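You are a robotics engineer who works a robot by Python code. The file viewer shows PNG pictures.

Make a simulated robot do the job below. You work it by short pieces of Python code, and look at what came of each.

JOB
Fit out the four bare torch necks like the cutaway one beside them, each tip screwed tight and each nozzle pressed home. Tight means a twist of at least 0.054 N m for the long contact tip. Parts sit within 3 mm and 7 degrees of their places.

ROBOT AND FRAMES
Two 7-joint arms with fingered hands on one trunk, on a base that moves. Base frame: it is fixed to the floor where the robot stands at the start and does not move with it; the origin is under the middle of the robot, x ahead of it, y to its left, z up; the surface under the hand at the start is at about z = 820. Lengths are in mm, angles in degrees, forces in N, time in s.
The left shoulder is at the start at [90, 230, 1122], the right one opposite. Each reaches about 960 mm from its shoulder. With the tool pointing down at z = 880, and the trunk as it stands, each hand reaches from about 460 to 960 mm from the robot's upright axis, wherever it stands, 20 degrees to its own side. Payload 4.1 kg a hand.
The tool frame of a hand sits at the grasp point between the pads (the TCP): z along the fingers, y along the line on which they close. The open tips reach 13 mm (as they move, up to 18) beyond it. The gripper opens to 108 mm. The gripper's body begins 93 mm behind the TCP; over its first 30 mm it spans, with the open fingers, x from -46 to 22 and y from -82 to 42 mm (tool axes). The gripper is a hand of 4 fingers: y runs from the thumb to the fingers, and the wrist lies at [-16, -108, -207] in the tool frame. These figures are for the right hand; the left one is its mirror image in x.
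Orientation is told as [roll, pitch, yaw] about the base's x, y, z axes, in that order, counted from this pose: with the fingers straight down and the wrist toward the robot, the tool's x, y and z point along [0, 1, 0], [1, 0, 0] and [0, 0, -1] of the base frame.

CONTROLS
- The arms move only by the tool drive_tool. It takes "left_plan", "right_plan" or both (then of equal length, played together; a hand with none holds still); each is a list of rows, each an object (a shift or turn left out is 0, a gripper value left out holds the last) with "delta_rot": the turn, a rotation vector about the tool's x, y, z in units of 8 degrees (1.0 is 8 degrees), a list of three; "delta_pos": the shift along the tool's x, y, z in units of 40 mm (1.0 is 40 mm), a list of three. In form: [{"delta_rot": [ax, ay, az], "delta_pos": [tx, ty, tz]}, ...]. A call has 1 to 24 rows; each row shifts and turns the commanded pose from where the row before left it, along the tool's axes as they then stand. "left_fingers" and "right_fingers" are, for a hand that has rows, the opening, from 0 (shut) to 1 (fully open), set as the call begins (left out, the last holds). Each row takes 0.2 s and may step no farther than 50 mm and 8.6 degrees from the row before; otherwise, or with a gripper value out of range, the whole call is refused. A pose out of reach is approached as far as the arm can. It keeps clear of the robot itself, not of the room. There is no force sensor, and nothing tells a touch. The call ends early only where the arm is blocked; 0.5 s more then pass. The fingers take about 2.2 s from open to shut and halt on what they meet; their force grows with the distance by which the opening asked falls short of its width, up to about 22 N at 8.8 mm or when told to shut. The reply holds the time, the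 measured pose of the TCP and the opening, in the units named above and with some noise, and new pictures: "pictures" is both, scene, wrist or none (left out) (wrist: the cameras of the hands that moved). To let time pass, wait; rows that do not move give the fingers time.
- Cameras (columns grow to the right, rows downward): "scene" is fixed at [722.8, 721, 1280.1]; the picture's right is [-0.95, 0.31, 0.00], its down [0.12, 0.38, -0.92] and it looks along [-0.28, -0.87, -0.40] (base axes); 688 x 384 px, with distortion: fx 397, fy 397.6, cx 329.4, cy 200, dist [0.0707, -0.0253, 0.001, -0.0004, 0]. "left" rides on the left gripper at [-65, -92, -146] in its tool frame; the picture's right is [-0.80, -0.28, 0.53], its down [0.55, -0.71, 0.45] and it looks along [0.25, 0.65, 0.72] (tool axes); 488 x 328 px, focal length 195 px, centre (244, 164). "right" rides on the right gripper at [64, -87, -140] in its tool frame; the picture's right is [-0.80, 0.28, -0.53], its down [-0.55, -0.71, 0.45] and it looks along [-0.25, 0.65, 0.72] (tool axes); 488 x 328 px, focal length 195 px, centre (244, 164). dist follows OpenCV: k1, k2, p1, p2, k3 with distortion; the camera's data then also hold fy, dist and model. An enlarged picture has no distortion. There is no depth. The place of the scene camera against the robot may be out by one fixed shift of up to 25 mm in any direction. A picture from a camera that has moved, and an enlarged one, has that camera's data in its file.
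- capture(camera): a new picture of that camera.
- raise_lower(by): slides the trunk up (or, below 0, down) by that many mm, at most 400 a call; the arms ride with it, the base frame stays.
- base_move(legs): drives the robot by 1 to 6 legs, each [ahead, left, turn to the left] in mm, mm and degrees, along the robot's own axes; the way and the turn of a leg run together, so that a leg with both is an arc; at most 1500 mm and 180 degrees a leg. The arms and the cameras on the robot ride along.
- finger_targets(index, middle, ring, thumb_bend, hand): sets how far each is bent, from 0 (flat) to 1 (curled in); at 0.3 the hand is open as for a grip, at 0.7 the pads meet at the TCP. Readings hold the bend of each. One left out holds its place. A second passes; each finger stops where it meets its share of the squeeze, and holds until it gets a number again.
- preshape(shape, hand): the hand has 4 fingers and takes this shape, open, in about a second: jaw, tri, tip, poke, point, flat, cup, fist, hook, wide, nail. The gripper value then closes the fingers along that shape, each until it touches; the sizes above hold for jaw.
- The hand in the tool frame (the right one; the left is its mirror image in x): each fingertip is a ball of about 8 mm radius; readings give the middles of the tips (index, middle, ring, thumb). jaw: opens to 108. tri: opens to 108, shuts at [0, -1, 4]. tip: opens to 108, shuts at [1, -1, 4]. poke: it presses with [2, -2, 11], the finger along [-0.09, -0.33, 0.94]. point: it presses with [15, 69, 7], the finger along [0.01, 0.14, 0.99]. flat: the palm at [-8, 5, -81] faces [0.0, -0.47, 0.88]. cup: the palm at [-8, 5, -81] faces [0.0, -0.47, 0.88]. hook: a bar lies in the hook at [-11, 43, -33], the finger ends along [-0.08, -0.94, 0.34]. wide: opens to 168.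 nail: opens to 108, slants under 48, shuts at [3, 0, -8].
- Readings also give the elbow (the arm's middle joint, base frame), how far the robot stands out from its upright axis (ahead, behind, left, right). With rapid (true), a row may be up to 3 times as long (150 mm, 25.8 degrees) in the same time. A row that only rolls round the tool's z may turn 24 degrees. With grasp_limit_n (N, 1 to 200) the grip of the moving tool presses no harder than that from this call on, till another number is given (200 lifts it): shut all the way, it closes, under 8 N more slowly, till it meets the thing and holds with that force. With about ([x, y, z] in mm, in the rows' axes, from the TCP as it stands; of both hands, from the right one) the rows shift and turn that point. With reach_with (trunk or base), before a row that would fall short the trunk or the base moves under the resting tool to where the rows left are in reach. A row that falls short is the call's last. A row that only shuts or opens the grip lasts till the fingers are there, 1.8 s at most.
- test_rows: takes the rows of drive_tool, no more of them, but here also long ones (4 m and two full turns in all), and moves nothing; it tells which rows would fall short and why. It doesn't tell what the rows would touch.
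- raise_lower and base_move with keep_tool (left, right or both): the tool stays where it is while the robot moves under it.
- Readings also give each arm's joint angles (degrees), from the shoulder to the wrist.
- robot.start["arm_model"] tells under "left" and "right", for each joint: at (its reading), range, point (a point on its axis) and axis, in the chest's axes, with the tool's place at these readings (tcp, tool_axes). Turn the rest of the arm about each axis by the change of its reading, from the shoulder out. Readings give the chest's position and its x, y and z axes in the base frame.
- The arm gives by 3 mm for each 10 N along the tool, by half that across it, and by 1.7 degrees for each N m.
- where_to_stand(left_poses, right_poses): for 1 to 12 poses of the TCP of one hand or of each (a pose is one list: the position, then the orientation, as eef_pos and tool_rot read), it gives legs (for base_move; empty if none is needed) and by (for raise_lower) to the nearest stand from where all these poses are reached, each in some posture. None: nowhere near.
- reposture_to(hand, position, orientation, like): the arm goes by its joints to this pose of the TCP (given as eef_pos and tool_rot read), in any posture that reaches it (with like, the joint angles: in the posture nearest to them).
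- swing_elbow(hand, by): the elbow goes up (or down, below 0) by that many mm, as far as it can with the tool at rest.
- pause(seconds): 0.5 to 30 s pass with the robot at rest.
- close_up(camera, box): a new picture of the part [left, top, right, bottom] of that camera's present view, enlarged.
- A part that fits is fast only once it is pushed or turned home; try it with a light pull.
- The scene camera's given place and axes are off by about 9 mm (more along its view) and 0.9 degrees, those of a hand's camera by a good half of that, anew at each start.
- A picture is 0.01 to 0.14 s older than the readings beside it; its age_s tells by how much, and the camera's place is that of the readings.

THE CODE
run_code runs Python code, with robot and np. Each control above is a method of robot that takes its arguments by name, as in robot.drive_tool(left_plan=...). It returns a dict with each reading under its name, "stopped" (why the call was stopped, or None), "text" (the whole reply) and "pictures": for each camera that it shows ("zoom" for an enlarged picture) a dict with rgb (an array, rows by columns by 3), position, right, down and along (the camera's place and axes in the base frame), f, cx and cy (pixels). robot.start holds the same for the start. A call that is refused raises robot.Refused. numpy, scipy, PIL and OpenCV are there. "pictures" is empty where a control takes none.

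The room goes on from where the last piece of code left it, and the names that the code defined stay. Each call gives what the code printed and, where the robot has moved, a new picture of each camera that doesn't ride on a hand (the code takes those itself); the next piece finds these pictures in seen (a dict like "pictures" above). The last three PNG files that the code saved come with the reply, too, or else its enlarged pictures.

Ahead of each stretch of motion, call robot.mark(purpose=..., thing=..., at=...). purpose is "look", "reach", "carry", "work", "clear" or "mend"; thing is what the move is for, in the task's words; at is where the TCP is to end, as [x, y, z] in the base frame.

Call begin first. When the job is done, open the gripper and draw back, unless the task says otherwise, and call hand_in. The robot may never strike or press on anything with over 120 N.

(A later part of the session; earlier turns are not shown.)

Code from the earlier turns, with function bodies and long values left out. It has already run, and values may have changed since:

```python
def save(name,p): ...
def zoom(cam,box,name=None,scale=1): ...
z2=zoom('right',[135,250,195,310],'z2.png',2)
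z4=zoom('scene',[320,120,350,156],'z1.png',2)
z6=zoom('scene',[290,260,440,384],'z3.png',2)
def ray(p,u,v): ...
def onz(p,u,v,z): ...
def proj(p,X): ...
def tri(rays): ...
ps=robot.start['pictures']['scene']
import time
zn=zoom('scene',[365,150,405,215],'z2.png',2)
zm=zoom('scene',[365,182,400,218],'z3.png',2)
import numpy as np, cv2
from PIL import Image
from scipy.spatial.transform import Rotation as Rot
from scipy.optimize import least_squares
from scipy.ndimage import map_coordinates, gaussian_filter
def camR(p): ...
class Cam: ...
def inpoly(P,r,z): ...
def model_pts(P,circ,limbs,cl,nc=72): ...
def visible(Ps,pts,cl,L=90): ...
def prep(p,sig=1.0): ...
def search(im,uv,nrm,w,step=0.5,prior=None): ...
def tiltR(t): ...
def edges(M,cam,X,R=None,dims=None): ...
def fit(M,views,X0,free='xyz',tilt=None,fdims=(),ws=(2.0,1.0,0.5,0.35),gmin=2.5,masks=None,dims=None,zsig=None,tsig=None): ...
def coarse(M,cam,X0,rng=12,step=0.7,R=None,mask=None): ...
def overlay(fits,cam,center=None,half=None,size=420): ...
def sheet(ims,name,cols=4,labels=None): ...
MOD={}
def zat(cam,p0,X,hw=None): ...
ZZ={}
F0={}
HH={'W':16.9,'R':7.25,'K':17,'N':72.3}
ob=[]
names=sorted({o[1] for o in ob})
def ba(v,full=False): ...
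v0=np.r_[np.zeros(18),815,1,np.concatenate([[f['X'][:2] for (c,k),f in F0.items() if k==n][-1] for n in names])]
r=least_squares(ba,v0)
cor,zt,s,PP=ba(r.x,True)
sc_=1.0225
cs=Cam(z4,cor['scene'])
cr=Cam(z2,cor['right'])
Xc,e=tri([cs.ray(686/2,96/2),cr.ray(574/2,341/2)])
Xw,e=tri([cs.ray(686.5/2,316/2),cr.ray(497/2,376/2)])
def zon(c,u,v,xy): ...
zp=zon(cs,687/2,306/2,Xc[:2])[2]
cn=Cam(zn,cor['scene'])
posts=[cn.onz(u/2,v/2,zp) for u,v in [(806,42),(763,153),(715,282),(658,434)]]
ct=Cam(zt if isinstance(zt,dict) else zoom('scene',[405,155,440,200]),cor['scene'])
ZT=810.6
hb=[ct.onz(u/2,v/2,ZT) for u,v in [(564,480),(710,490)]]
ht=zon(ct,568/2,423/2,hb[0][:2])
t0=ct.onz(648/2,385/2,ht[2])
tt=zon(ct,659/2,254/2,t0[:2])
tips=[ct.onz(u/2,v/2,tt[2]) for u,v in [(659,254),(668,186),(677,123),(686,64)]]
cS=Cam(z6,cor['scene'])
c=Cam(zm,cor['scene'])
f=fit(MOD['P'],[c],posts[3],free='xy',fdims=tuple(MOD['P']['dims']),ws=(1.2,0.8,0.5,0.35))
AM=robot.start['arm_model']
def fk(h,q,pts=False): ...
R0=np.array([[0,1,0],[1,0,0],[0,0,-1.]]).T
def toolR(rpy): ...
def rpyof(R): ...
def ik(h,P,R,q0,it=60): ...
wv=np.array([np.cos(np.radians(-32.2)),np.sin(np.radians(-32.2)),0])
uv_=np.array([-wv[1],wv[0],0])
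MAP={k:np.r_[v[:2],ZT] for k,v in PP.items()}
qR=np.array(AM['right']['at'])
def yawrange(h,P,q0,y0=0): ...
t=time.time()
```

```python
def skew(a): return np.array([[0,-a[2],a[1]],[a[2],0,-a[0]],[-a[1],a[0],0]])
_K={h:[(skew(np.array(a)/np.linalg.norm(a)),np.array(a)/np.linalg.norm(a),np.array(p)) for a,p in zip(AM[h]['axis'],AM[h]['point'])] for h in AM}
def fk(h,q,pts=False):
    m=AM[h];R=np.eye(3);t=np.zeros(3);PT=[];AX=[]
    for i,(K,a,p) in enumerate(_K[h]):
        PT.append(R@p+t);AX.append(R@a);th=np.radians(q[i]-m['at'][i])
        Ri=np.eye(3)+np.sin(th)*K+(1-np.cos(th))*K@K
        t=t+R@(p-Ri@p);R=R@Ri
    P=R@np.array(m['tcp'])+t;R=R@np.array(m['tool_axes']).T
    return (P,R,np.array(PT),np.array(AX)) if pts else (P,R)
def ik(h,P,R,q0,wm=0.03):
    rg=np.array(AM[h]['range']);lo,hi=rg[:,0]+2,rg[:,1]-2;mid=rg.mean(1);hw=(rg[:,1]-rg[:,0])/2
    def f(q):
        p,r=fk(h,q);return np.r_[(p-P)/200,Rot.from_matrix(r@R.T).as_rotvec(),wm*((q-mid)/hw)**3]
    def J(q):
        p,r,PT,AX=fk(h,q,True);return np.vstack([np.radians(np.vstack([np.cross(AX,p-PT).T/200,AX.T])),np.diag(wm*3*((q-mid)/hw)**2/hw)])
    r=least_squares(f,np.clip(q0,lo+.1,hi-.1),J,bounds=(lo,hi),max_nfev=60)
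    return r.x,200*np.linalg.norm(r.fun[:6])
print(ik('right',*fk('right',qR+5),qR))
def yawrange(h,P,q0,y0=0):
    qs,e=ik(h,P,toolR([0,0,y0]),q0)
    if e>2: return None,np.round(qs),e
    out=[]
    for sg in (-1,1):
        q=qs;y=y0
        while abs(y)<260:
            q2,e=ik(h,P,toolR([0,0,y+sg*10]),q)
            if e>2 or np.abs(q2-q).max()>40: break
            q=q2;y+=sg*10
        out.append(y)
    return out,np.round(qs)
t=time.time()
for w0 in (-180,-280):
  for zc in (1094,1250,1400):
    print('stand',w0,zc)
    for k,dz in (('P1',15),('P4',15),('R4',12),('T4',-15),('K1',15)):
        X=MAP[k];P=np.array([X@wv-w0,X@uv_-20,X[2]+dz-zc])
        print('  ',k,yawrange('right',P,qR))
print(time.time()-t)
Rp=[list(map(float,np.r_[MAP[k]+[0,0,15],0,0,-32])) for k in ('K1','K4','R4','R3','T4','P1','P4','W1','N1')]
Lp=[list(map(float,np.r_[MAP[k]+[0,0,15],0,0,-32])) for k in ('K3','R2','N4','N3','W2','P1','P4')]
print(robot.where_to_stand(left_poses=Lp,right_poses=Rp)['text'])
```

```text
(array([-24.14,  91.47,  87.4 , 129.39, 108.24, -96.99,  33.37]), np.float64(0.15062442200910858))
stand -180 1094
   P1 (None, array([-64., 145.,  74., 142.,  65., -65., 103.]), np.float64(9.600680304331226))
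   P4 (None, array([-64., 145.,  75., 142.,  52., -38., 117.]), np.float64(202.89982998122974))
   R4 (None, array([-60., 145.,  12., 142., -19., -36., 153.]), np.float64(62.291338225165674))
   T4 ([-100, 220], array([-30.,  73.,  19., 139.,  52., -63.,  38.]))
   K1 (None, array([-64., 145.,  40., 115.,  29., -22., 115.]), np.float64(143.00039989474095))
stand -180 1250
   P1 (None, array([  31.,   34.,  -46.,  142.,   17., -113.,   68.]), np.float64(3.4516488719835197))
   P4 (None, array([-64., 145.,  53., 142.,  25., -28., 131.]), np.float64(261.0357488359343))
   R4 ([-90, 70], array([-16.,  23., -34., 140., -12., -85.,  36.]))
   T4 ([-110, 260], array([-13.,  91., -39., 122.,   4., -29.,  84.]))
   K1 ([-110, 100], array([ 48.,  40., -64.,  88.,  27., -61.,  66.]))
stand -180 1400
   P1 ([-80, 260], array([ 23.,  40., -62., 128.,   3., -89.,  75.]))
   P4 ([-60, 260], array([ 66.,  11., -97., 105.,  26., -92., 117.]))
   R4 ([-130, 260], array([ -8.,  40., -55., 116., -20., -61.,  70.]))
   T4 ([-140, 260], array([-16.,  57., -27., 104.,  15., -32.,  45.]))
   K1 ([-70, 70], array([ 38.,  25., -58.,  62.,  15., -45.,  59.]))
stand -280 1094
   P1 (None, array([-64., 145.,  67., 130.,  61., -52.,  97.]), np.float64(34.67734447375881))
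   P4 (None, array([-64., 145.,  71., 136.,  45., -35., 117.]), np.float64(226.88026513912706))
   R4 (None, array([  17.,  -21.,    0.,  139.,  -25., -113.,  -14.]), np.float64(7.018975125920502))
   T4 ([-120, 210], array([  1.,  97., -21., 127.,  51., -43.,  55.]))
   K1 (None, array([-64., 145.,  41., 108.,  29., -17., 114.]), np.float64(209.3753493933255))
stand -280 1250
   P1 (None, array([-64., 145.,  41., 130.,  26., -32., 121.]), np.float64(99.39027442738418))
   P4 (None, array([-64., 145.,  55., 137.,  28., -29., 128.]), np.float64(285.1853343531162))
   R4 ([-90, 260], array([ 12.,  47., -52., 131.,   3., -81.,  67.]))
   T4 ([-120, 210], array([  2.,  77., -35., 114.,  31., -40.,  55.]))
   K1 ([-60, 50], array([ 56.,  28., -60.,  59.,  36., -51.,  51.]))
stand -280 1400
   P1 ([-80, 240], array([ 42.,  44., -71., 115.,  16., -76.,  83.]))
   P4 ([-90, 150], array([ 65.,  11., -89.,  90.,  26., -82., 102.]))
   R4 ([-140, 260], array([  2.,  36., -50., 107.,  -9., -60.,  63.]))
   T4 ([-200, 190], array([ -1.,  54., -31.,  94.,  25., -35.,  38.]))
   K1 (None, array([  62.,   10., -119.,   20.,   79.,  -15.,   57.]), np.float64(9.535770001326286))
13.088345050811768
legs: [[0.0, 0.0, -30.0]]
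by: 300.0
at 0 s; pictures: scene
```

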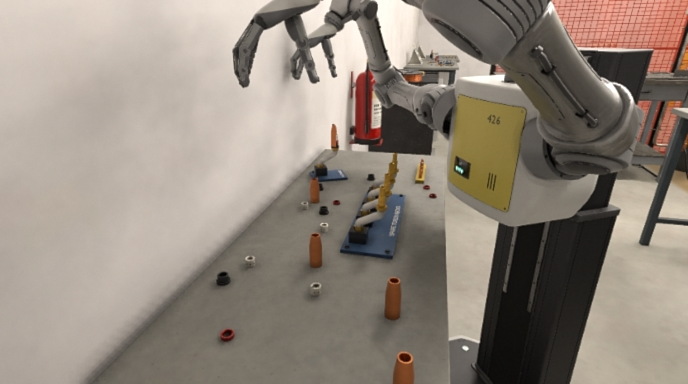

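```python
qg={'right':np.array([30,40,-60,110,10,-70,70.]),'left':np.array([30,40,-60,110,10,-70,70.])}
print(fk('right',qg['right']),fk('left',qg['left']))
def margin(h,q):
    rg=np.array(AM[h]['range']);return np.min(np.minimum(q-rg[:,0],rg[:,1]-q))
for w0,u0,zc in ((-150,60,1330),(-150,60,1400),(-220,60,1330),(-90,60,1400)):
    print('stand',w0,u0,zc)
    for k in ('P1','P4'):
        X=MAP[k];P=np.array([X@wv-w0,X@uv_-u0,X[2]+15-zc]);print('  ',k,yawrange('right',P,qg['right'],20))
    for h,ks,y in (('right',('K1','W1','W2','R4','T4'),10),('left',('K3','R2','N4','N3','W2','P1','P4'),-10)):
        s=''
        for k in ks:
            X=MAP[k];P=np.array([X@wv-w0,X@uv_-u0,X[2]+15-zc]);q,e=ik(h,P,toolR([0,0,y]),qg[h]);s+=' %s e%.0f m%.0f el%.0f |'%(k,e,margin(h,q),q[3])
        print('  ',h,s)
```

```text
(array([ 591.13, -144.38, -451.33]), array([[-0.06,  1.  ,  0.03],
       [ 1.  ,  0.06,  0.03],
       [ 0.03,  0.03, -1.  ]])) (array([ 591.08,  147.  , -451.81]), array([[ 0.06,  1.  ,  0.03],
       [ 1.  , -0.06, -0.04],
       [-0.03,  0.03, -1.  ]]))
stand -150 60 1330
   P1 ([0, 20], array([ 16.,  48., -46., 142.,  18., -83.,  50.]))
   P4 ([-50, 260], array([ 70.,  23., -96., 124.,  25., -87., 103.]))
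   right  K1 e0 m60 el84 | W1 e0 m48 el79 | W2 e0 m40 el86 | R4 e0 m13 el131 | T4 e0 m36 el108 |
   left  K3 e0 m62 el70 | R2 e0 m64 el80 | N4 e0 m39 el105 | N3 e0 m22 el122 | W2 e0 m48 el95 | P1 e0 m27 el113 | P4 e0 m9 el135 |
stand -150 60 1400
   P1 ([-80, 260], array([ 27.,  59., -71., 134.,   7., -66.,  69.]))
   P4 ([-50, 260], array([ 50.,  19., -88., 115.,  11., -87.,  87.]))
   right  K1 e0 m54 el71 | W1 e0 m42 el65 | W2 e0 m35 el73 | R4 e0 m26 el118 | T4 e0 m44 el100 |
   left  K3 e0 m53 el55 | R2 e0 m66 el68 | N4 e0 m48 el96 | N3 e0 m34 el110 | W2 e0 m45 el83 | P1 e0 m25 el104 | P4 e0 m16 el128 |
stand -220 60 1330
   P1 ([-70, 260], array([ 43.,  62., -72., 132.,  23., -65.,  70.]))
   P4 ([-60, 260], array([ 69.,  24., -90., 115.,  27., -80.,  93.]))
   right  K1 e0 m55 el66 | W1 e0 m43 el60 | W2 e0 m37 el72 | R4 e0 m18 el126 | T4 e0 m38 el106 |
   left  K3 e0 m42 el44 | R2 e0 m60 el62 | N4 e0 m41 el103 | N3 e0 m28 el116 | W2 e0 m47 el82 | P1 e0 m33 el103 | P4 e0 m13 el131 |
stand -90 60 1400
   P1 ([-80, 70], array([ 22.,  61., -76., 140.,  -2., -69.,  73.]))
   P4 ([-40, 260], array([ 16.,   4., -68., 116., -14., -95.,  51.]))
   right  K1 e0 m58 el84 | W1 e0 m46 el79 | W2 e0 m36 el83 | R4 e0 m24 el120 | T4 e0 m38 el102 |
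   left  K3 e0 m61 el72 | R2 e0 m64 el80 | N4 e0 m38 el98 | N3 e0 m31 el113 | W2 e0 m46 el92 | P1 e0 m19 el111 | P4 e0 m10 el134 |
at 0 s; pictures: none, as the robot has not moved
```

```python
D=-180*wv+40*uv_;th=np.radians(-32.0)
a=Rot.from_euler('z',-th/2).apply(D)/(np.sin(th/2)/(th/2));print(D,a)
robot.mark(purpose='reach',thing='stand square to the bench to reach the torch parts',at=[345,-177,1210])
S=robot.base_move(legs=[[float(a[0]),float(a[1]),-32.0]])
print(S['text'])
pl=robot.capture(camera='left')['pictures']['left'];pr=robot.capture(camera='right')['pictures']['right']
Image.fromarray(pl['rgb']).resize((976,656),Image.LANCZOS).save('l.png')
Image.fromarray(pr['rgb']).resize((976,656),Image.LANCZOS).save('r.png')
```

```text
[-131.    129.77    0.  ] [-163.81   89.79    0.  ]
time_s: 2.4
left_eef_pos: [337.1, -177.2, 1210.2]
left_tool_rot: [0.1, 0.1, -32.5]
left_grip_width: 107.6
left_shape: jaw
left_bend: [0.3, 0.3, 0.3, 0.3]
left_fingertips: [[-9.0, 60.9, 4.5], [10.4, 61.1, 4.3], [28.4, 62.2, -0.2], [6.9, -61.1, 1.9]]
left_joint angles: [113.5, 45.7, -62.5, 111.1, 87.3, -99.9, 89.6]
left_elbow: [390.7, 199.4, 1315.4]
right_eef_pos: [-127.9, -507.5, 1162.6]
right_tool_rot: [0.0, 0.0, -32.4]
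right_grip_width: 107.9
right_shape: jaw
right_bend: [0.3, 0.3, 0.3, 0.3]
right_fingertips: [[9.6, 60.8, 3.8], [-10.2, 61.5, 3.7], [-27.6, 61.8, 0.7], [-6.6, -60.8, 1.6]]
right_joint angles: [-15.5, 85.6, 72.9, 124.6, 102.8, -107.0, 29.9]
right_elbow: [-433.1, -419.8, 1094.6]
trunk travel left (down, up): [-600.0, 340.0]
robot x, y, heading: [-135.3, 135.5, -32.5]
stands out: [643.0, 289.0, 399.0, 695.0]
chest position: [-132.3, 128.0, 1093.4]
chest axes: [[0.844, -0.5363, -0.0022], [0.5363, 0.844, 0.0018], [0.0009, -0.0027, 1.0]]
at 2 s; pictures: scene, l.png, r.png
```

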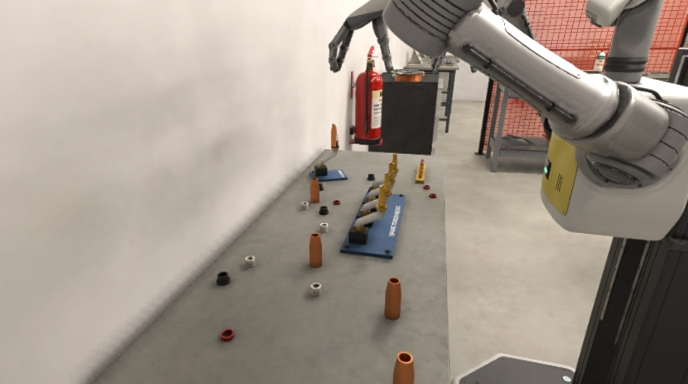

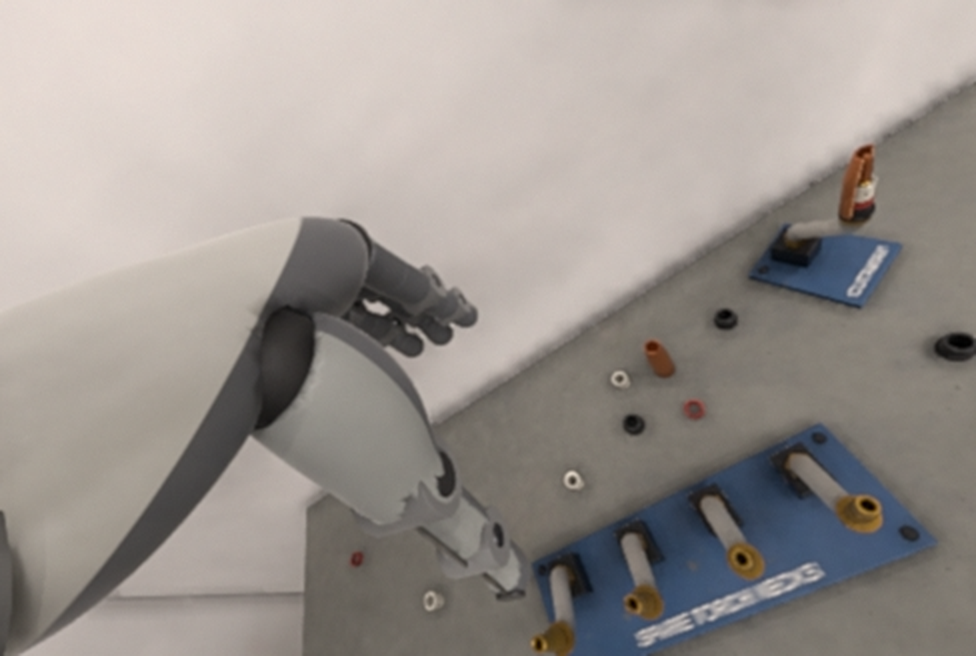

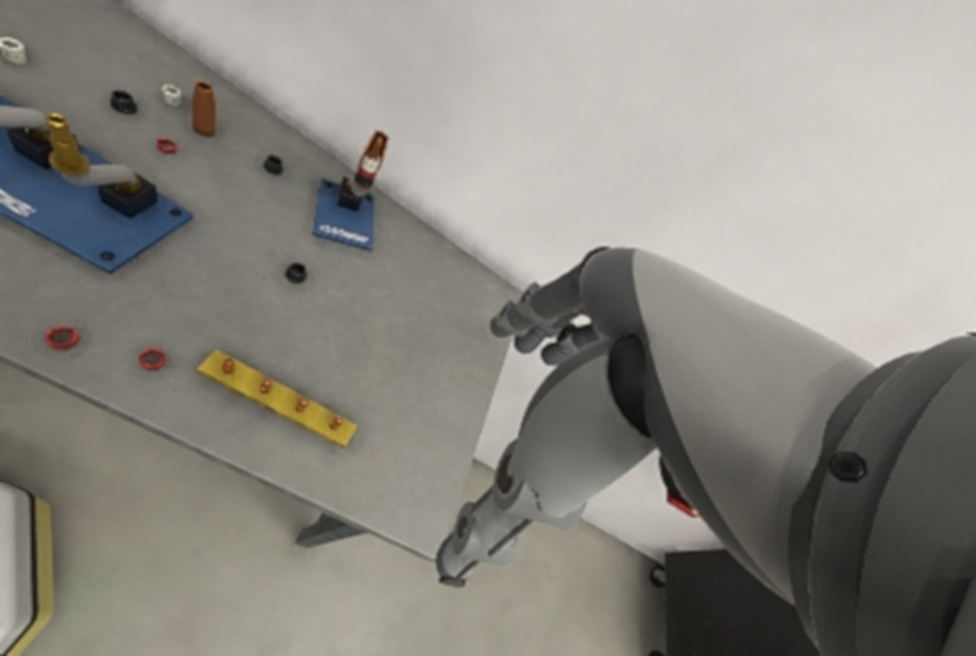

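```python
def zat(cam,p0,X,hw=None):
    if cam=='scene':
        c=Cam(p0,cor['scene']);y=(np.asarray(X)-c.o)@c.R
        c=cv2.projectPoints(y[None],np.zeros(3),np.zeros(3),np.array([[p0['f'],0,p0['cx']],[0,p0['fy'],p0['cy']],[0,0,1]]),p0['dist'])[0][0,0]
        hw=hw or (57,32)
    else:
        c=Cam(p0,cor[cam]).proj(X);hw=hw or (40,27)
    H,W=p0['rgb'].shape[:2]
    c=np.clip(c,hw,[W-hw[0],H-hw[1]])
    return robot.close_up(camera=cam,box=[int(round(v)) for v in (c[0]-hw[0],c[1]-hw[1],c[0]+hw[0],c[1]+hw[1])])['pictures']['zoom']
Z1={}
for cam,p,ks in (('left',pl,'K1 K2 K4 W1 W2 W4 R1 R2 N1 P1 P2 P3 P4'),('right',pr,'K1 K2 K4 W1 W2 R1 R3 R4 N1 P1 T1 T2 T3 T4')):
    for k in ks.split():
        Z1[cam,k]=zat(cam,p,MAP[k]+[0,0,{'N':36,'P':-20,'T':-12}.get(k[0],8)])
for k in 'P1 P2 P3 P4 T1'.split(): Z1['scene',k]=zat('scene',ps,MAP[k]+[0,0,-20])
cl_=zat('left',pl,Xc-[0,0,40]);cr_=zat('right',pr,Xc-[0,0,40])
up=lambda p,k=1.6: cv2.resize(p['rgb'],None,fx=k,fy=k,interpolation=cv2.INTER_CUBIC)
sheet([up(cl_),up(cr_),up(Z1['right','T1']),up(Z1['right','T3'])],'a.png',2)
sheet([up(Z1['left','P%d'%i]) for i in (1,2,3,4)],'b.png',2)
```

```text
at 2 s; pictures: a.png, b.png
```

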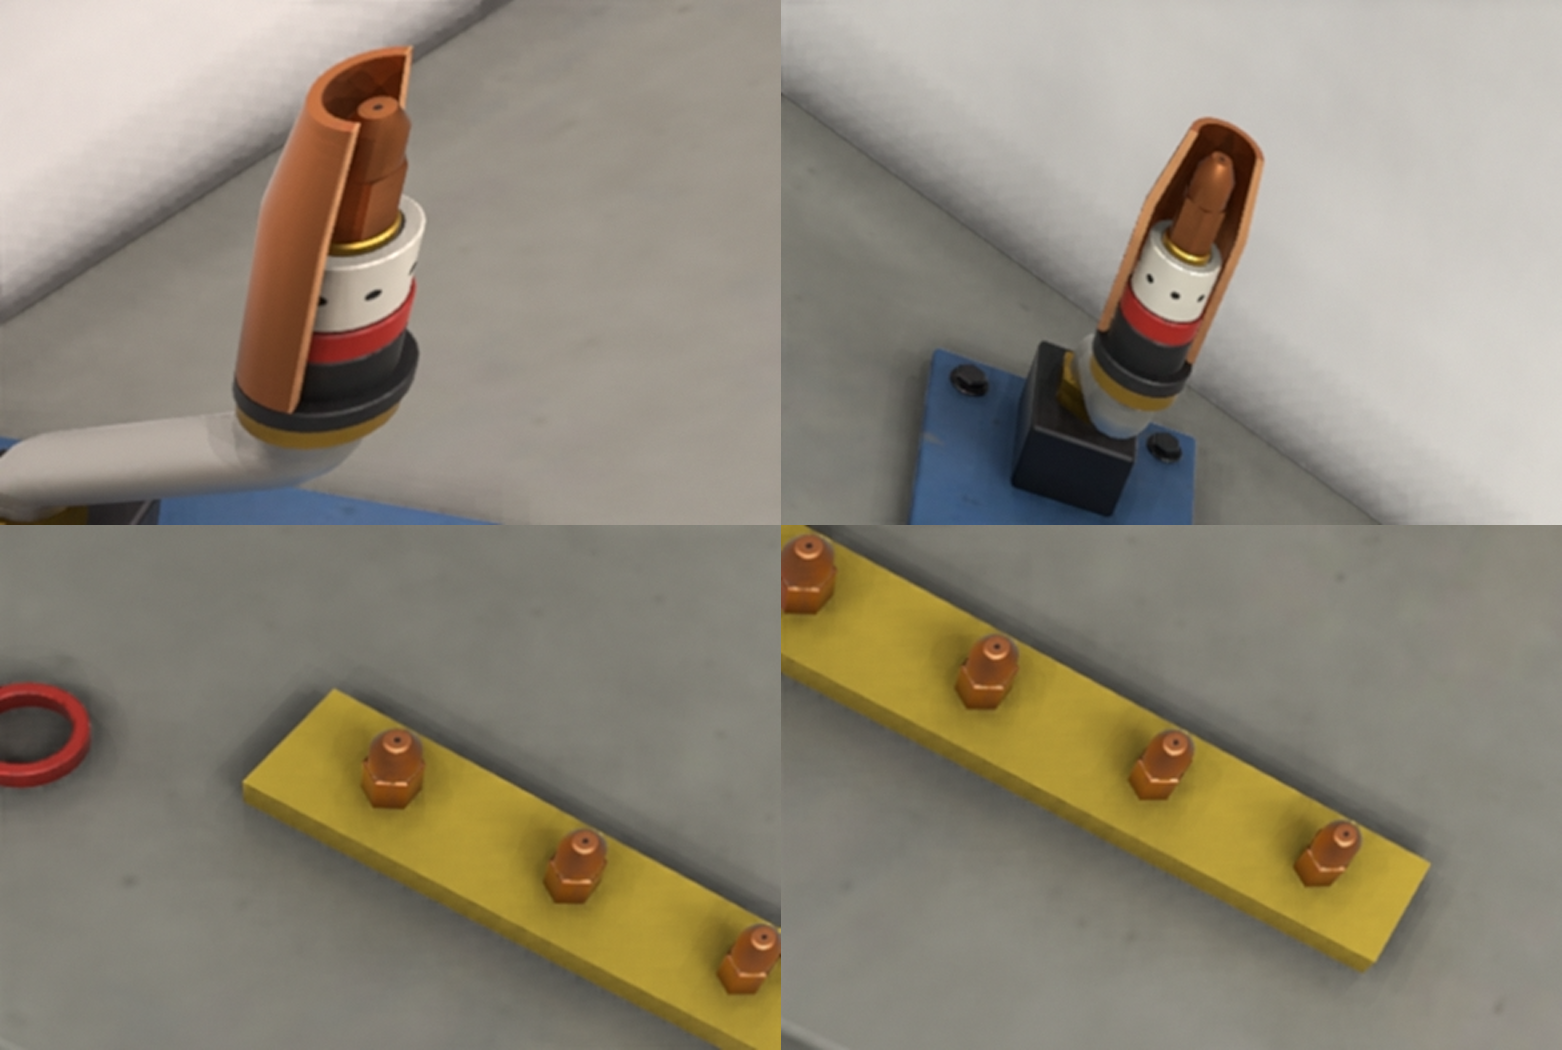

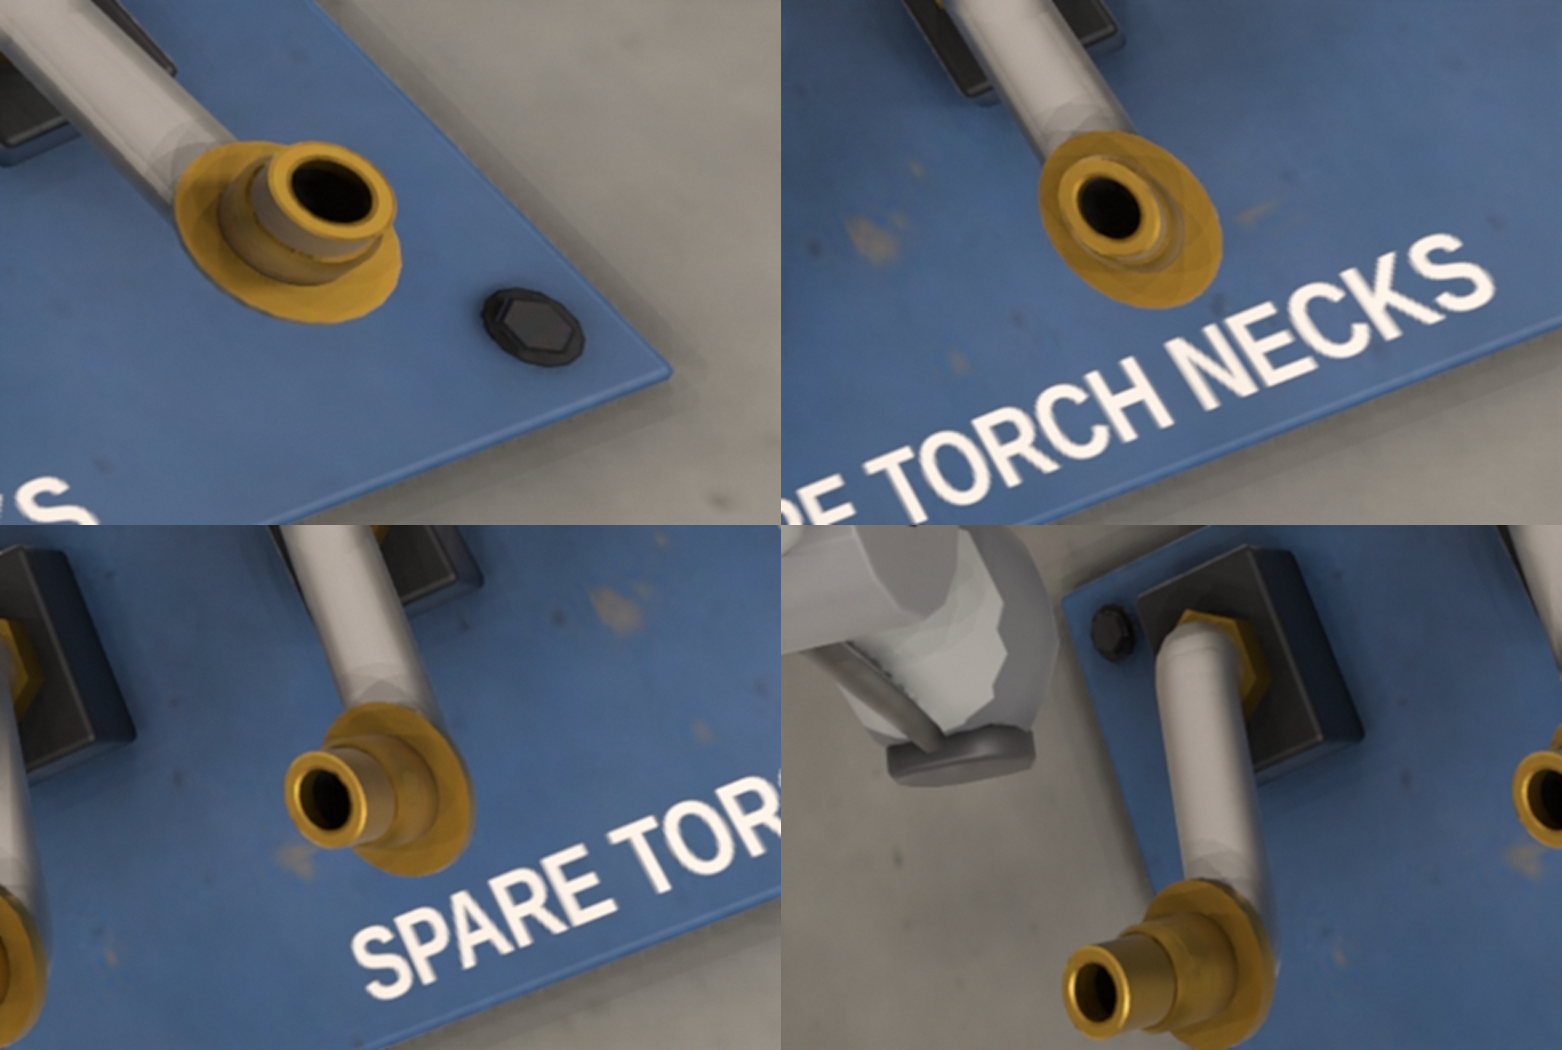

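```python
MOD['P']['dims']=dict(r1=6.6,rh=4.07,h1=20,r2=8.0,h2=45.5,rc=13.15,hc=7)
MOD['P']['circ']=[2,3,7,8]
REF={'W':8.6,'R':3.7,'K':8.7,'N':37,'P':0,'T':28}
DB=[]  # observations: dict(cam,key,p(meta),Y,st)
def meta(p): return {k:v for k,v in p.items() if k in('position','right','down','along','f','cx','cy')}
def addobs(cam,k,p,Xref,st,cam_used,sig=0.2,rs=0.006):
    Y=(Xref-cam_used.o)@cam_used.R
    DB.append(dict(cam=cam,key=k,p=meta(p),Y=Y,st=st,sig=sig,rs=rs))
def observe(cam,k,p,st,X0=None,rng=8,add=True,mask=None,ws=(1.2,0.8,0.5,0.35),M=None):
    c=Cam(p,cor[cam]);M=M or MOD[k[0]];X=MAP[k] if X0 is None else X0
    if rng: 
        uv,s=coarse(M,c,X,rng=rng,step=min(0.7,rng/6),mask=mask);o,d=c.ray(*uv);X=o+d*np.linalg.norm(X-o)
    f=fit(M,[c],X,free='xyz',ws=ws,masks=[mask]);f['cam']=c
    if add: addobs(cam,k,p,f['X']+[0,0,REF[k[0]]],st,c,sig=0.12+0.25/c.scale(f['X']))
    return f
ims=[];lab=[]
for (cam,k),(p,X) in ZZ.items():
    if (cam,k)==('scene','K1'): continue
    f=observe(cam,k,p,'scene' if cam=='scene' else cam+'0')
for (cam,k),p in Z1.items():
    if k[0]=='T': continue
    f=observe(cam,k,p,'scene' if cam=='scene' else cam+'1',rng=14)
    print(cam,k,f['X'],f['X']-MAP[k],round(f['rms'],2),f['n'],f['nvis'])
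    ims.append(overlay([f],f['cam'],size=280,half=None if k[0]!='P' else 36));lab.append(cam+k)
sheet(ims,'a.png',6,lab)
```

```text
left K1 [ 382.05 -435.93  813.28] [ 7.72 -2.27  2.68] 0.18 [231] [256]
left K2 [ 419.93 -254.95  817.88] [ 5.76 -1.92  7.28] 0.19 [233] [258]
left K4 [ 185.   -470.6   813.28] [ 9.48 -0.94  2.68] 0.12 [183] [256]
left W1 [ 465.14 -302.58  811.98] [ 8.15 -2.72  1.38] 0.15 [200] [205]
left W2 [ 452.3  -150.05  814.29] [ 7.   -2.66  3.69] 0.16 [187] [205]
left W4 [545.31  98.96 814.43] [ 6.77 -3.15  3.83] 0.16 [202] [205]
left R1 [ 365.4  -307.17  814.41] [ 7.25 -2.2   3.81] 0.17 [208] [224]
left R2 [720.98 169.58 811.87] [ 8.95 -1.11  1.27] 0.22 [217] [218]
left N1 [ 425.49 -346.08  805.12] [10.34 -4.47 -5.48] 0.24 [252] [255]
left P1 [ 206.08 -261.28  962.56] [ 9.38 -1.39 -0.24] 0.14 [248] [304]
left P2 [ 254.56 -184.03  961.78] [ 8.43 -2.16 -1.01] 0.12 [288] [309]
left P3 [ 303.   -106.81  963.26] [ 8.11 -2.62  0.47] 0.13 [270] [306]
left P4 [352.01 -28.75 962.  ] [ 8.48 -1.9  -0.79] 0.14 [279] [304]
right K1 [ 378.16 -436.25  811.07] [ 3.84 -2.59  0.47] 0.2 [245] [258]
right K2 [ 415.84 -255.64  813.12] [ 1.67 -2.61  2.52] 0.17 [243] [258]
right K4 [ 177.02 -470.31  814.84] [ 1.5  -0.65  4.24] 0.19 [241] [256]
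right W1 [ 461.19 -301.93  811.44] [ 4.21 -2.07  0.84] 0.17 [201] [205]
right W2 [ 448.89 -149.53  811.85] [ 3.59 -2.15  1.25] 0.12 [182] [205]
right R1 [ 360.88 -307.3   812.14] [ 2.73 -2.33  1.54] 0.22 [215] [218]
right R3 [  41.89 -333.7   815.15] [ 3.22 -2.01  4.55] 0.17 [209] [224]
right R4 [  61.89 -263.18  814.96] [ 3.12 -2.81  4.36] 0.17 [202] [224]
right N1 [ 429.12 -342.91  802.3 ] [13.96 -1.29 -8.3 ] 0.21 [245] [257]
right P1 [ 200.9  -260.29  963.27] [ 4.2  -0.4   0.48] 0.13 [267] [306]
scene P1 [ 194.71 -263.61  961.11] [-1.99 -3.72 -1.68] 0.25 [208] [306]
scene P2 [ 244.56 -184.01  961.76] [-1.57 -2.13 -1.04] 0.21 [218] [306]
scene P3 [ 293.99 -105.21  962.23] [-0.9  -1.02 -0.56] 0.2 [219] [306]
scene P4 [342.99 -27.6  962.43] [-0.54 -0.74 -0.36] 0.18 [256] [306]
at 2 s; pictures: a.png
```

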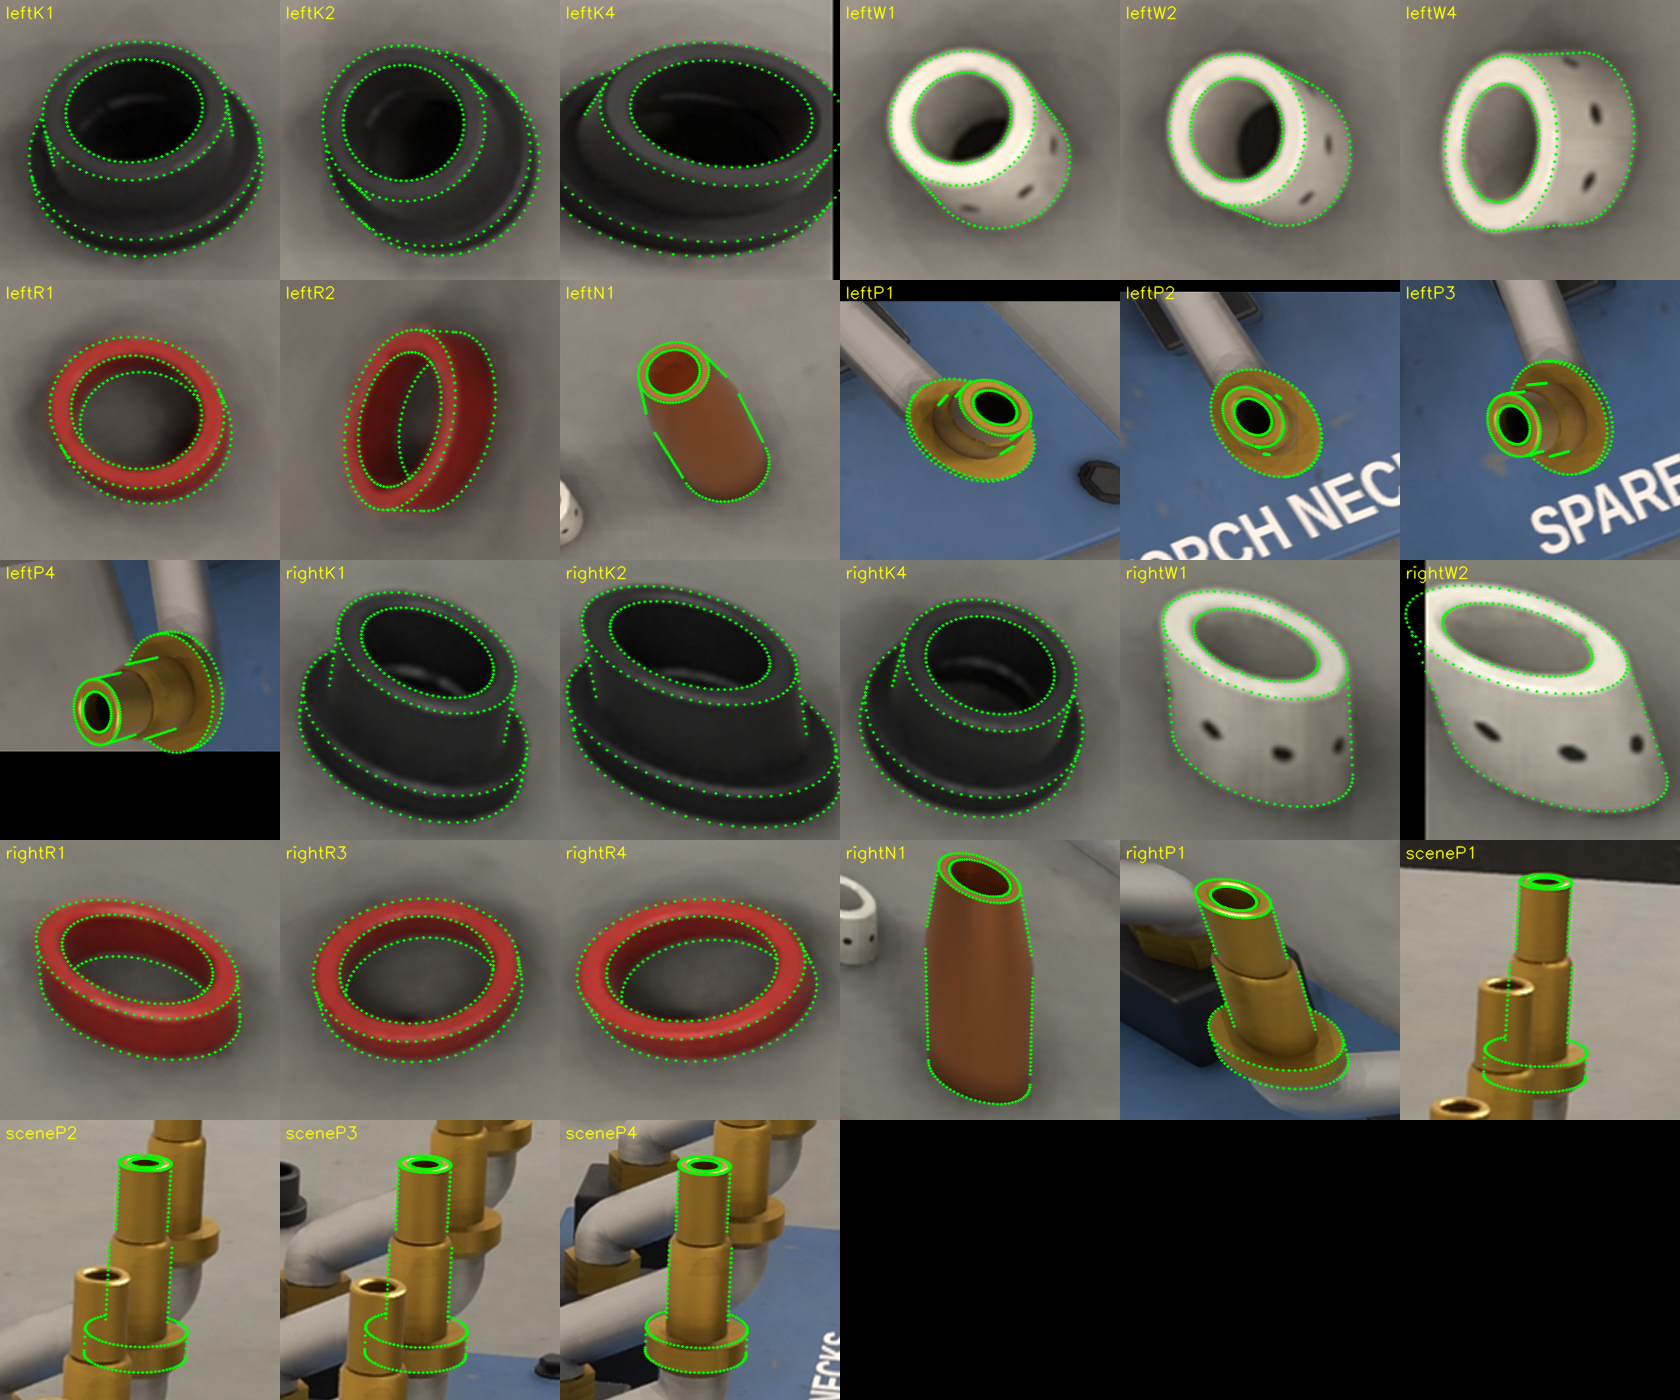

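```python
def darkspot(p,uv,r=7):
    im=prep(p,0.8).sum(2);u,v=int(round(uv[0])),int(round(uv[1]))
    sub=im[v-r:v+r+1,u-r:u+r+1];bg=gaussian_filter(im,2.5)[v-r:v+r+1,u-r:u+r+1]
    d=bg-sub;j,i=np.unravel_index(np.argmax(d),d.shape);yy,xx=np.mgrid[:2*r+1,:2*r+1]
    w=np.clip(d-0.4*d.max(),0,None)*(np.hypot(yy-j,xx-i)<3.5)
    return np.array([(w*xx).sum()/w.sum()+u-r+0.5,(w*yy).sum()/w.sum()+v-r+0.5])
def addpt(cam,k,p,uv,st,sig=0.3):
    c=Cam(p,cor[cam]);o,d=c.ray(*uv);X=o+d*np.linalg.norm(MAP[k]-o);addobs(cam,k,p,X,st,c,sig=sig,rs=1.0)
for k,zk,(u,v) in (('T1','T1',(397,740-525)),('T2','T3',(996-781,647-525)),('T3','T3',(1175-781,742-525)),('T4','T3',(1346-781,833-525))):
    p=Z1['right',zk];q=darkspot(p,(u/1.6,v/1.6),4);print(q*1.6);addpt('right',k,p,q,'right1')
for k,(u,v) in zip(('T1','T2','T3','T4'),[(659,254),(668,186),(677,123),(686,64)]): addpt('scene',k,ct.p,(u/2,v/2),'scene',0.5)
REF['T']=0
from scipy.sparse import lil_matrix
STC={}
def bundle(usef=False,verbose=True,st_t=0.4,st_r=0.08,only=None):
    global ZT,ZP,SC
    db=[o for o in DB if only is None or only(o)]
    keys=sorted({o['key'] for o in db});sts=sorted({o['st'] for o in db if o['st']!='scene'})
    ci={'scene':0,'left':7,'right':14};n0=21+6;ki={k:n0+3*i for i,k in enumerate(keys)};n1=n0+3*len(keys);si={s:n1+6*i for i,s in enumerate(sts)};N=n1+6*len(sts)
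    Rg=np.array([camR(o['p']) for o in db]);Og=np.array([o['p']['position'] for o in db],float);Y=np.array([o['Y'] for o in db]);d=np.linalg.norm(Y,axis=1)
    I_c=np.array([ci[o['cam']] for o in db]);I_k=np.array([ki[o['key']] for o in db]);I_s=np.array([si.get(o['st'],-1) for o in db]);has=I_s>=0
    old=np.array([o['st'] in('left0','right0') for o in db]);sig=np.array([o['sig'] for o in db]);rs=np.array([o['rs'] for o in db]);ref=np.array([REF[o['key'][0]] for o in db])
    ar=np.arange(3)
    def f(v,full=False):
        zt_,zp_,s=v[21:24]
        P=v[I_k[:,None]+ar].copy();P[:,2]+=ref*s
        Ro=Rot.from_euler('z',v[26],degrees=True).as_matrix();P[old]=P[old]@Ro.T+[v[24],v[25],0]
        dt=v[I_c[:,None]+ar]+has[:,None]*v[I_s[:,None]*has[:,None]+ar];dr=v[I_c[:,None]+3+ar]+has[:,None]*v[I_s[:,None]*has[:,None]+3+ar]
        Q=np.einsum('nij,ni->nj',Rg,P-Og)-dt;Q=Rot.from_rotvec(np.radians(dr)).inv().apply(Q)
        Q[:,2]/=(1+v[I_c+6]/100)
        qn=np.linalg.norm(Q,axis=1);e=(Q/qn[:,None]-Y/d[:,None])*d[:,None];er=qn-s*d
        if full: return e,er
        r=[(e/sig[:,None]).ravel(),er/(rs*d),v[0:3]/[14,14,20],v[3:6]/0.7]
        for o in (7,14): r+=[v[o:o+3]/[3,3,10],v[o+3:o+6]/0.4]
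        r.append(v[[6,13,20]]/(2 if usef else 1e-3));r.append([(zt_-815)/10,v[24]/3,v[25]/3,v[26]/0.3])
        for k in keys:
            if k[0] in 'WRKN': r.append([(v[ki[k]+2]-zt_)/0.1])
            if k[0]=='P': r.append([(v[ki[k]+2]-zp_)/0.05])
        r.append((v[n1:].reshape(-1,6)/np.r_[[st_t]*3,[st_r]*3]).ravel())
        return np.concatenate(r)
    v=np.zeros(N)
    for c in ci: v[ci[c]:ci[c]+6]=cor[c][:6]
    v[21:24]=ZT,MAP['P1'][2],1
    for k in keys: v[ki[k]:ki[k]+3]=MAP[k]
    r=least_squares(f,v,loss='soft_l1',f_scale=1.5,x_scale='jac',max_nfev=60);v=r.x
    sd=np.sqrt(np.diag(np.linalg.pinv(r.jac.T@r.jac)));e,er=f(v,True)
    out=dict(cor={c:v[ci[c]:ci[c]+7] for c in ci},map={k:v[ki[k]:ki[k]+3] for k in keys},zt=v[21],zp=v[22],s=v[23],st={s:v[si[s]:si[s]+6] for s in sts})
    if verbose:
        for c in ci: print(c,out['cor'][c],'sd',sd[ci[c]:ci[c]+7])
        print('zt zp s',v[21:24],sd[21:24],'old',v[24:27],'cost',round(r.cost,1),'n',len(db))
        print('worst',[(db[i]['st'],db[i]['key'],round(float(np.linalg.norm(e[i])),2)) for i in np.argsort(-np.linalg.norm(e,axis=1)/sig)[:6]])
    return out
B=bundle();B2=bundle(usef=True)
for s in B['st']: print(s,B['st'][s])
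```

```text
[397.44 215.4 ]
[216.1  122.09]
[394.86 218.13]
[565.24 309.78]
scene [13.58 -3.23  2.3   1.02 -0.14  0.39 -0.  ] sd [6.18 5.68 8.47 0.04 0.26 0.12 0.  ]
left [ 5.27  0.98  5.2   0.72 -0.17 -0.43  0.  ] sd [3.66 2.3  5.4  0.18 0.17 0.21 0.  ]
right [  1.16  -3.   -21.93   0.21  -0.06   0.48   0.  ] sd [2.63 3.22 6.01 0.17 0.16 0.21 0.  ]
zt zp s [814.8  966.28   1.  ] [6.16 5.51 0.01] old [-2.92  1.72  0.03] cost 58.5 n 63
worst [('scene', 'N2', 0.93), ('scene', 'N1', 0.72), ('right1', 'N1', 0.37), ('scene', 'W1', 0.25), ('scene', 'W2', 0.23), ('left1', 'N1', 0.23)]
scene [13.98 -2.69  3.99  1.02 -0.17  0.37 -0.25] sd [6.1  5.67 9.24 0.04 0.26 0.12 0.37]
left [ 5.06  0.22  4.22  0.56 -0.13 -0.42  0.48] sd [3.67 2.29 5.31 0.2  0.17 0.21 0.23]
right [  0.61  -2.82 -20.52   0.23  -0.05   0.47  -0.3 ] sd [2.58 3.14 6.01 0.17 0.16 0.21 0.33]
zt zp s [814.44 965.91   1.  ] [6.11 5.44 0.01] old [-3.4   1.23  0.02] cost 56.1 n 63
worst [('scene', 'N2', 0.93), ('scene', 'N1', 0.68), ('right1', 'N1', 0.37), ('scene', 'W1', 0.27), ('left1', 'N1', 0.26), ('right1', 'W1', 0.25)]
left0 [-0.21 -0.17  0.22  0.05 -0.14 -0.02]
left1 [ 0.29  0.19 -0.21 -0.03  0.12  0.01]
right0 [ 0.12  0.22 -0.25  0.01 -0.03  0.  ]
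right1 [-0.1  -0.27  0.23 -0.    0.03  0.01]
at 2 s; pictures: none, as the robot has not moved
```

```python
def apply(B):
    global ZT
    for c in B['cor']: cor[c]=B['cor'][c].copy()
    for k in B['map']: MAP[k]=B['map'][k].copy()
    ZT=B['zt'];STC.update(B['st'])
    s=B['s']
    if abs(s-1)>1e-4:
        for m in MOD: MOD[m]['dims']={k:v*s for k,v in MOD[m]['dims'].items()}
        for k in REF: REF[k]*=s
        for o in DB: o['Y']=o['Y']*s
apply(B)
robot.mark(purpose='reach',thing='trunk height for working down onto the bench',at=[-128,-507,1163])
S=robot.raise_lower(by=290,keep_tool='both');print(S['text'])
S=robot.preshape(shape='tri',hand='right');print(S['text'])
pr=robot.capture(camera='right')['pictures']['right']
Image.fromarray(pr['rgb']).resize((976,656),Image.LANCZOS).save('r.png')
```

```text
time_s: 7.2
left_eef_pos: [337.2, -177.0, 1209.8]
left_tool_rot: [0.1, 0.1, -32.5]
left_grip_width: 107.6
left_shape: jaw
left_bend: [0.3, 0.3, 0.3, 0.3]
left_fingertips: [[-9.0, 60.9, 4.5], [10.4, 61.1, 4.3], [28.4, 62.2, -0.2], [6.9, -61.1, 1.9]]
left_joint angles: [89.5, 41.1, -82.1, 128.5, 54.5, -90.6, 108.1]
left_elbow: [441.1, 186.5, 1440.7]
right_eef_pos: [-126.0, -507.3, 1160.8]
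right_tool_rot: [0.0, 0.1, -32.4]
right_grip_width: 107.9
right_shape: jaw
right_bend: [0.3, 0.3, 0.3, 0.3]
right_fingertips: [[9.6, 60.8, 3.8], [-10.2, 61.5, 3.7], [-27.6, 61.8, 0.7], [-6.6, -60.8, 1.6]]
right_joint angles: [-25.8, 51.6, 44.1, 141.8, 67.1, -88.3, 15.4]
right_elbow: [-467.0, -304.1, 1178.8]
trunk travel left (down, up): [-890.0, 50.0]
robot x, y, heading: [-135.3, 135.5, -32.5]
stands out: [644.0, 289.0, 420.0, 625.0]
chest position: [-131.2, 126.6, 1380.7]
chest axes: [[0.8443, -0.5359, -0.0026], [0.5359, 0.8442, 0.0017], [0.0013, -0.0028, 1.0]]
time_s: 8.1
left_eef_pos: [337.2, -176.9, 1210.3]
left_tool_rot: [0.1, 0.1, -32.5]
left_grip_width: 107.6
left_shape: jaw
left_bend: [0.3, 0.3, 0.3, 0.3]
left_fingertips: [[-9.0, 60.9, 4.5], [10.4, 61.1, 4.3], [28.4, 62.2, -0.2], [6.9, -61.1, 1.9]]
left_joint angles: [89.6, 41.1, -82.1, 128.6, 54.6, -90.7, 108.1]
left_elbow: [439.8, 184.6, 1444.5]
right_eef_pos: [-126.0, -507.4, 1161.3]
right_tool_rot: [0.0, 0.1, -32.4]
right_grip_width: 105.4
right_shape: tri
right_bend: [0.3, 0.3, 0.94, 0.31]
right_fingertips: [[10.6, 60.8, 4.3], [-10.2, 61.5, 3.7], [-27.0, -8.1, -57.4], [-6.6, -60.8, 1.6]]
right_joint angles: [-25.7, 51.6, 44.1, 141.8, 67.1, -88.3, 15.4]
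right_elbow: [-467.0, -304.1, 1178.8]
trunk travel left (down, up): [-890.0, 50.0]
robot x, y, heading: [-135.3, 135.5, -32.5]
stands out: [644.0, 289.0, 420.0, 625.0]
chest position: [-131.2, 126.6, 1380.7]
chest axes: [[0.8442, -0.5359, -0.0026], [0.536, 0.8442, 0.0017], [0.0013, -0.0028, 1.0]]
at 8 s; pictures: scene, r.png
```

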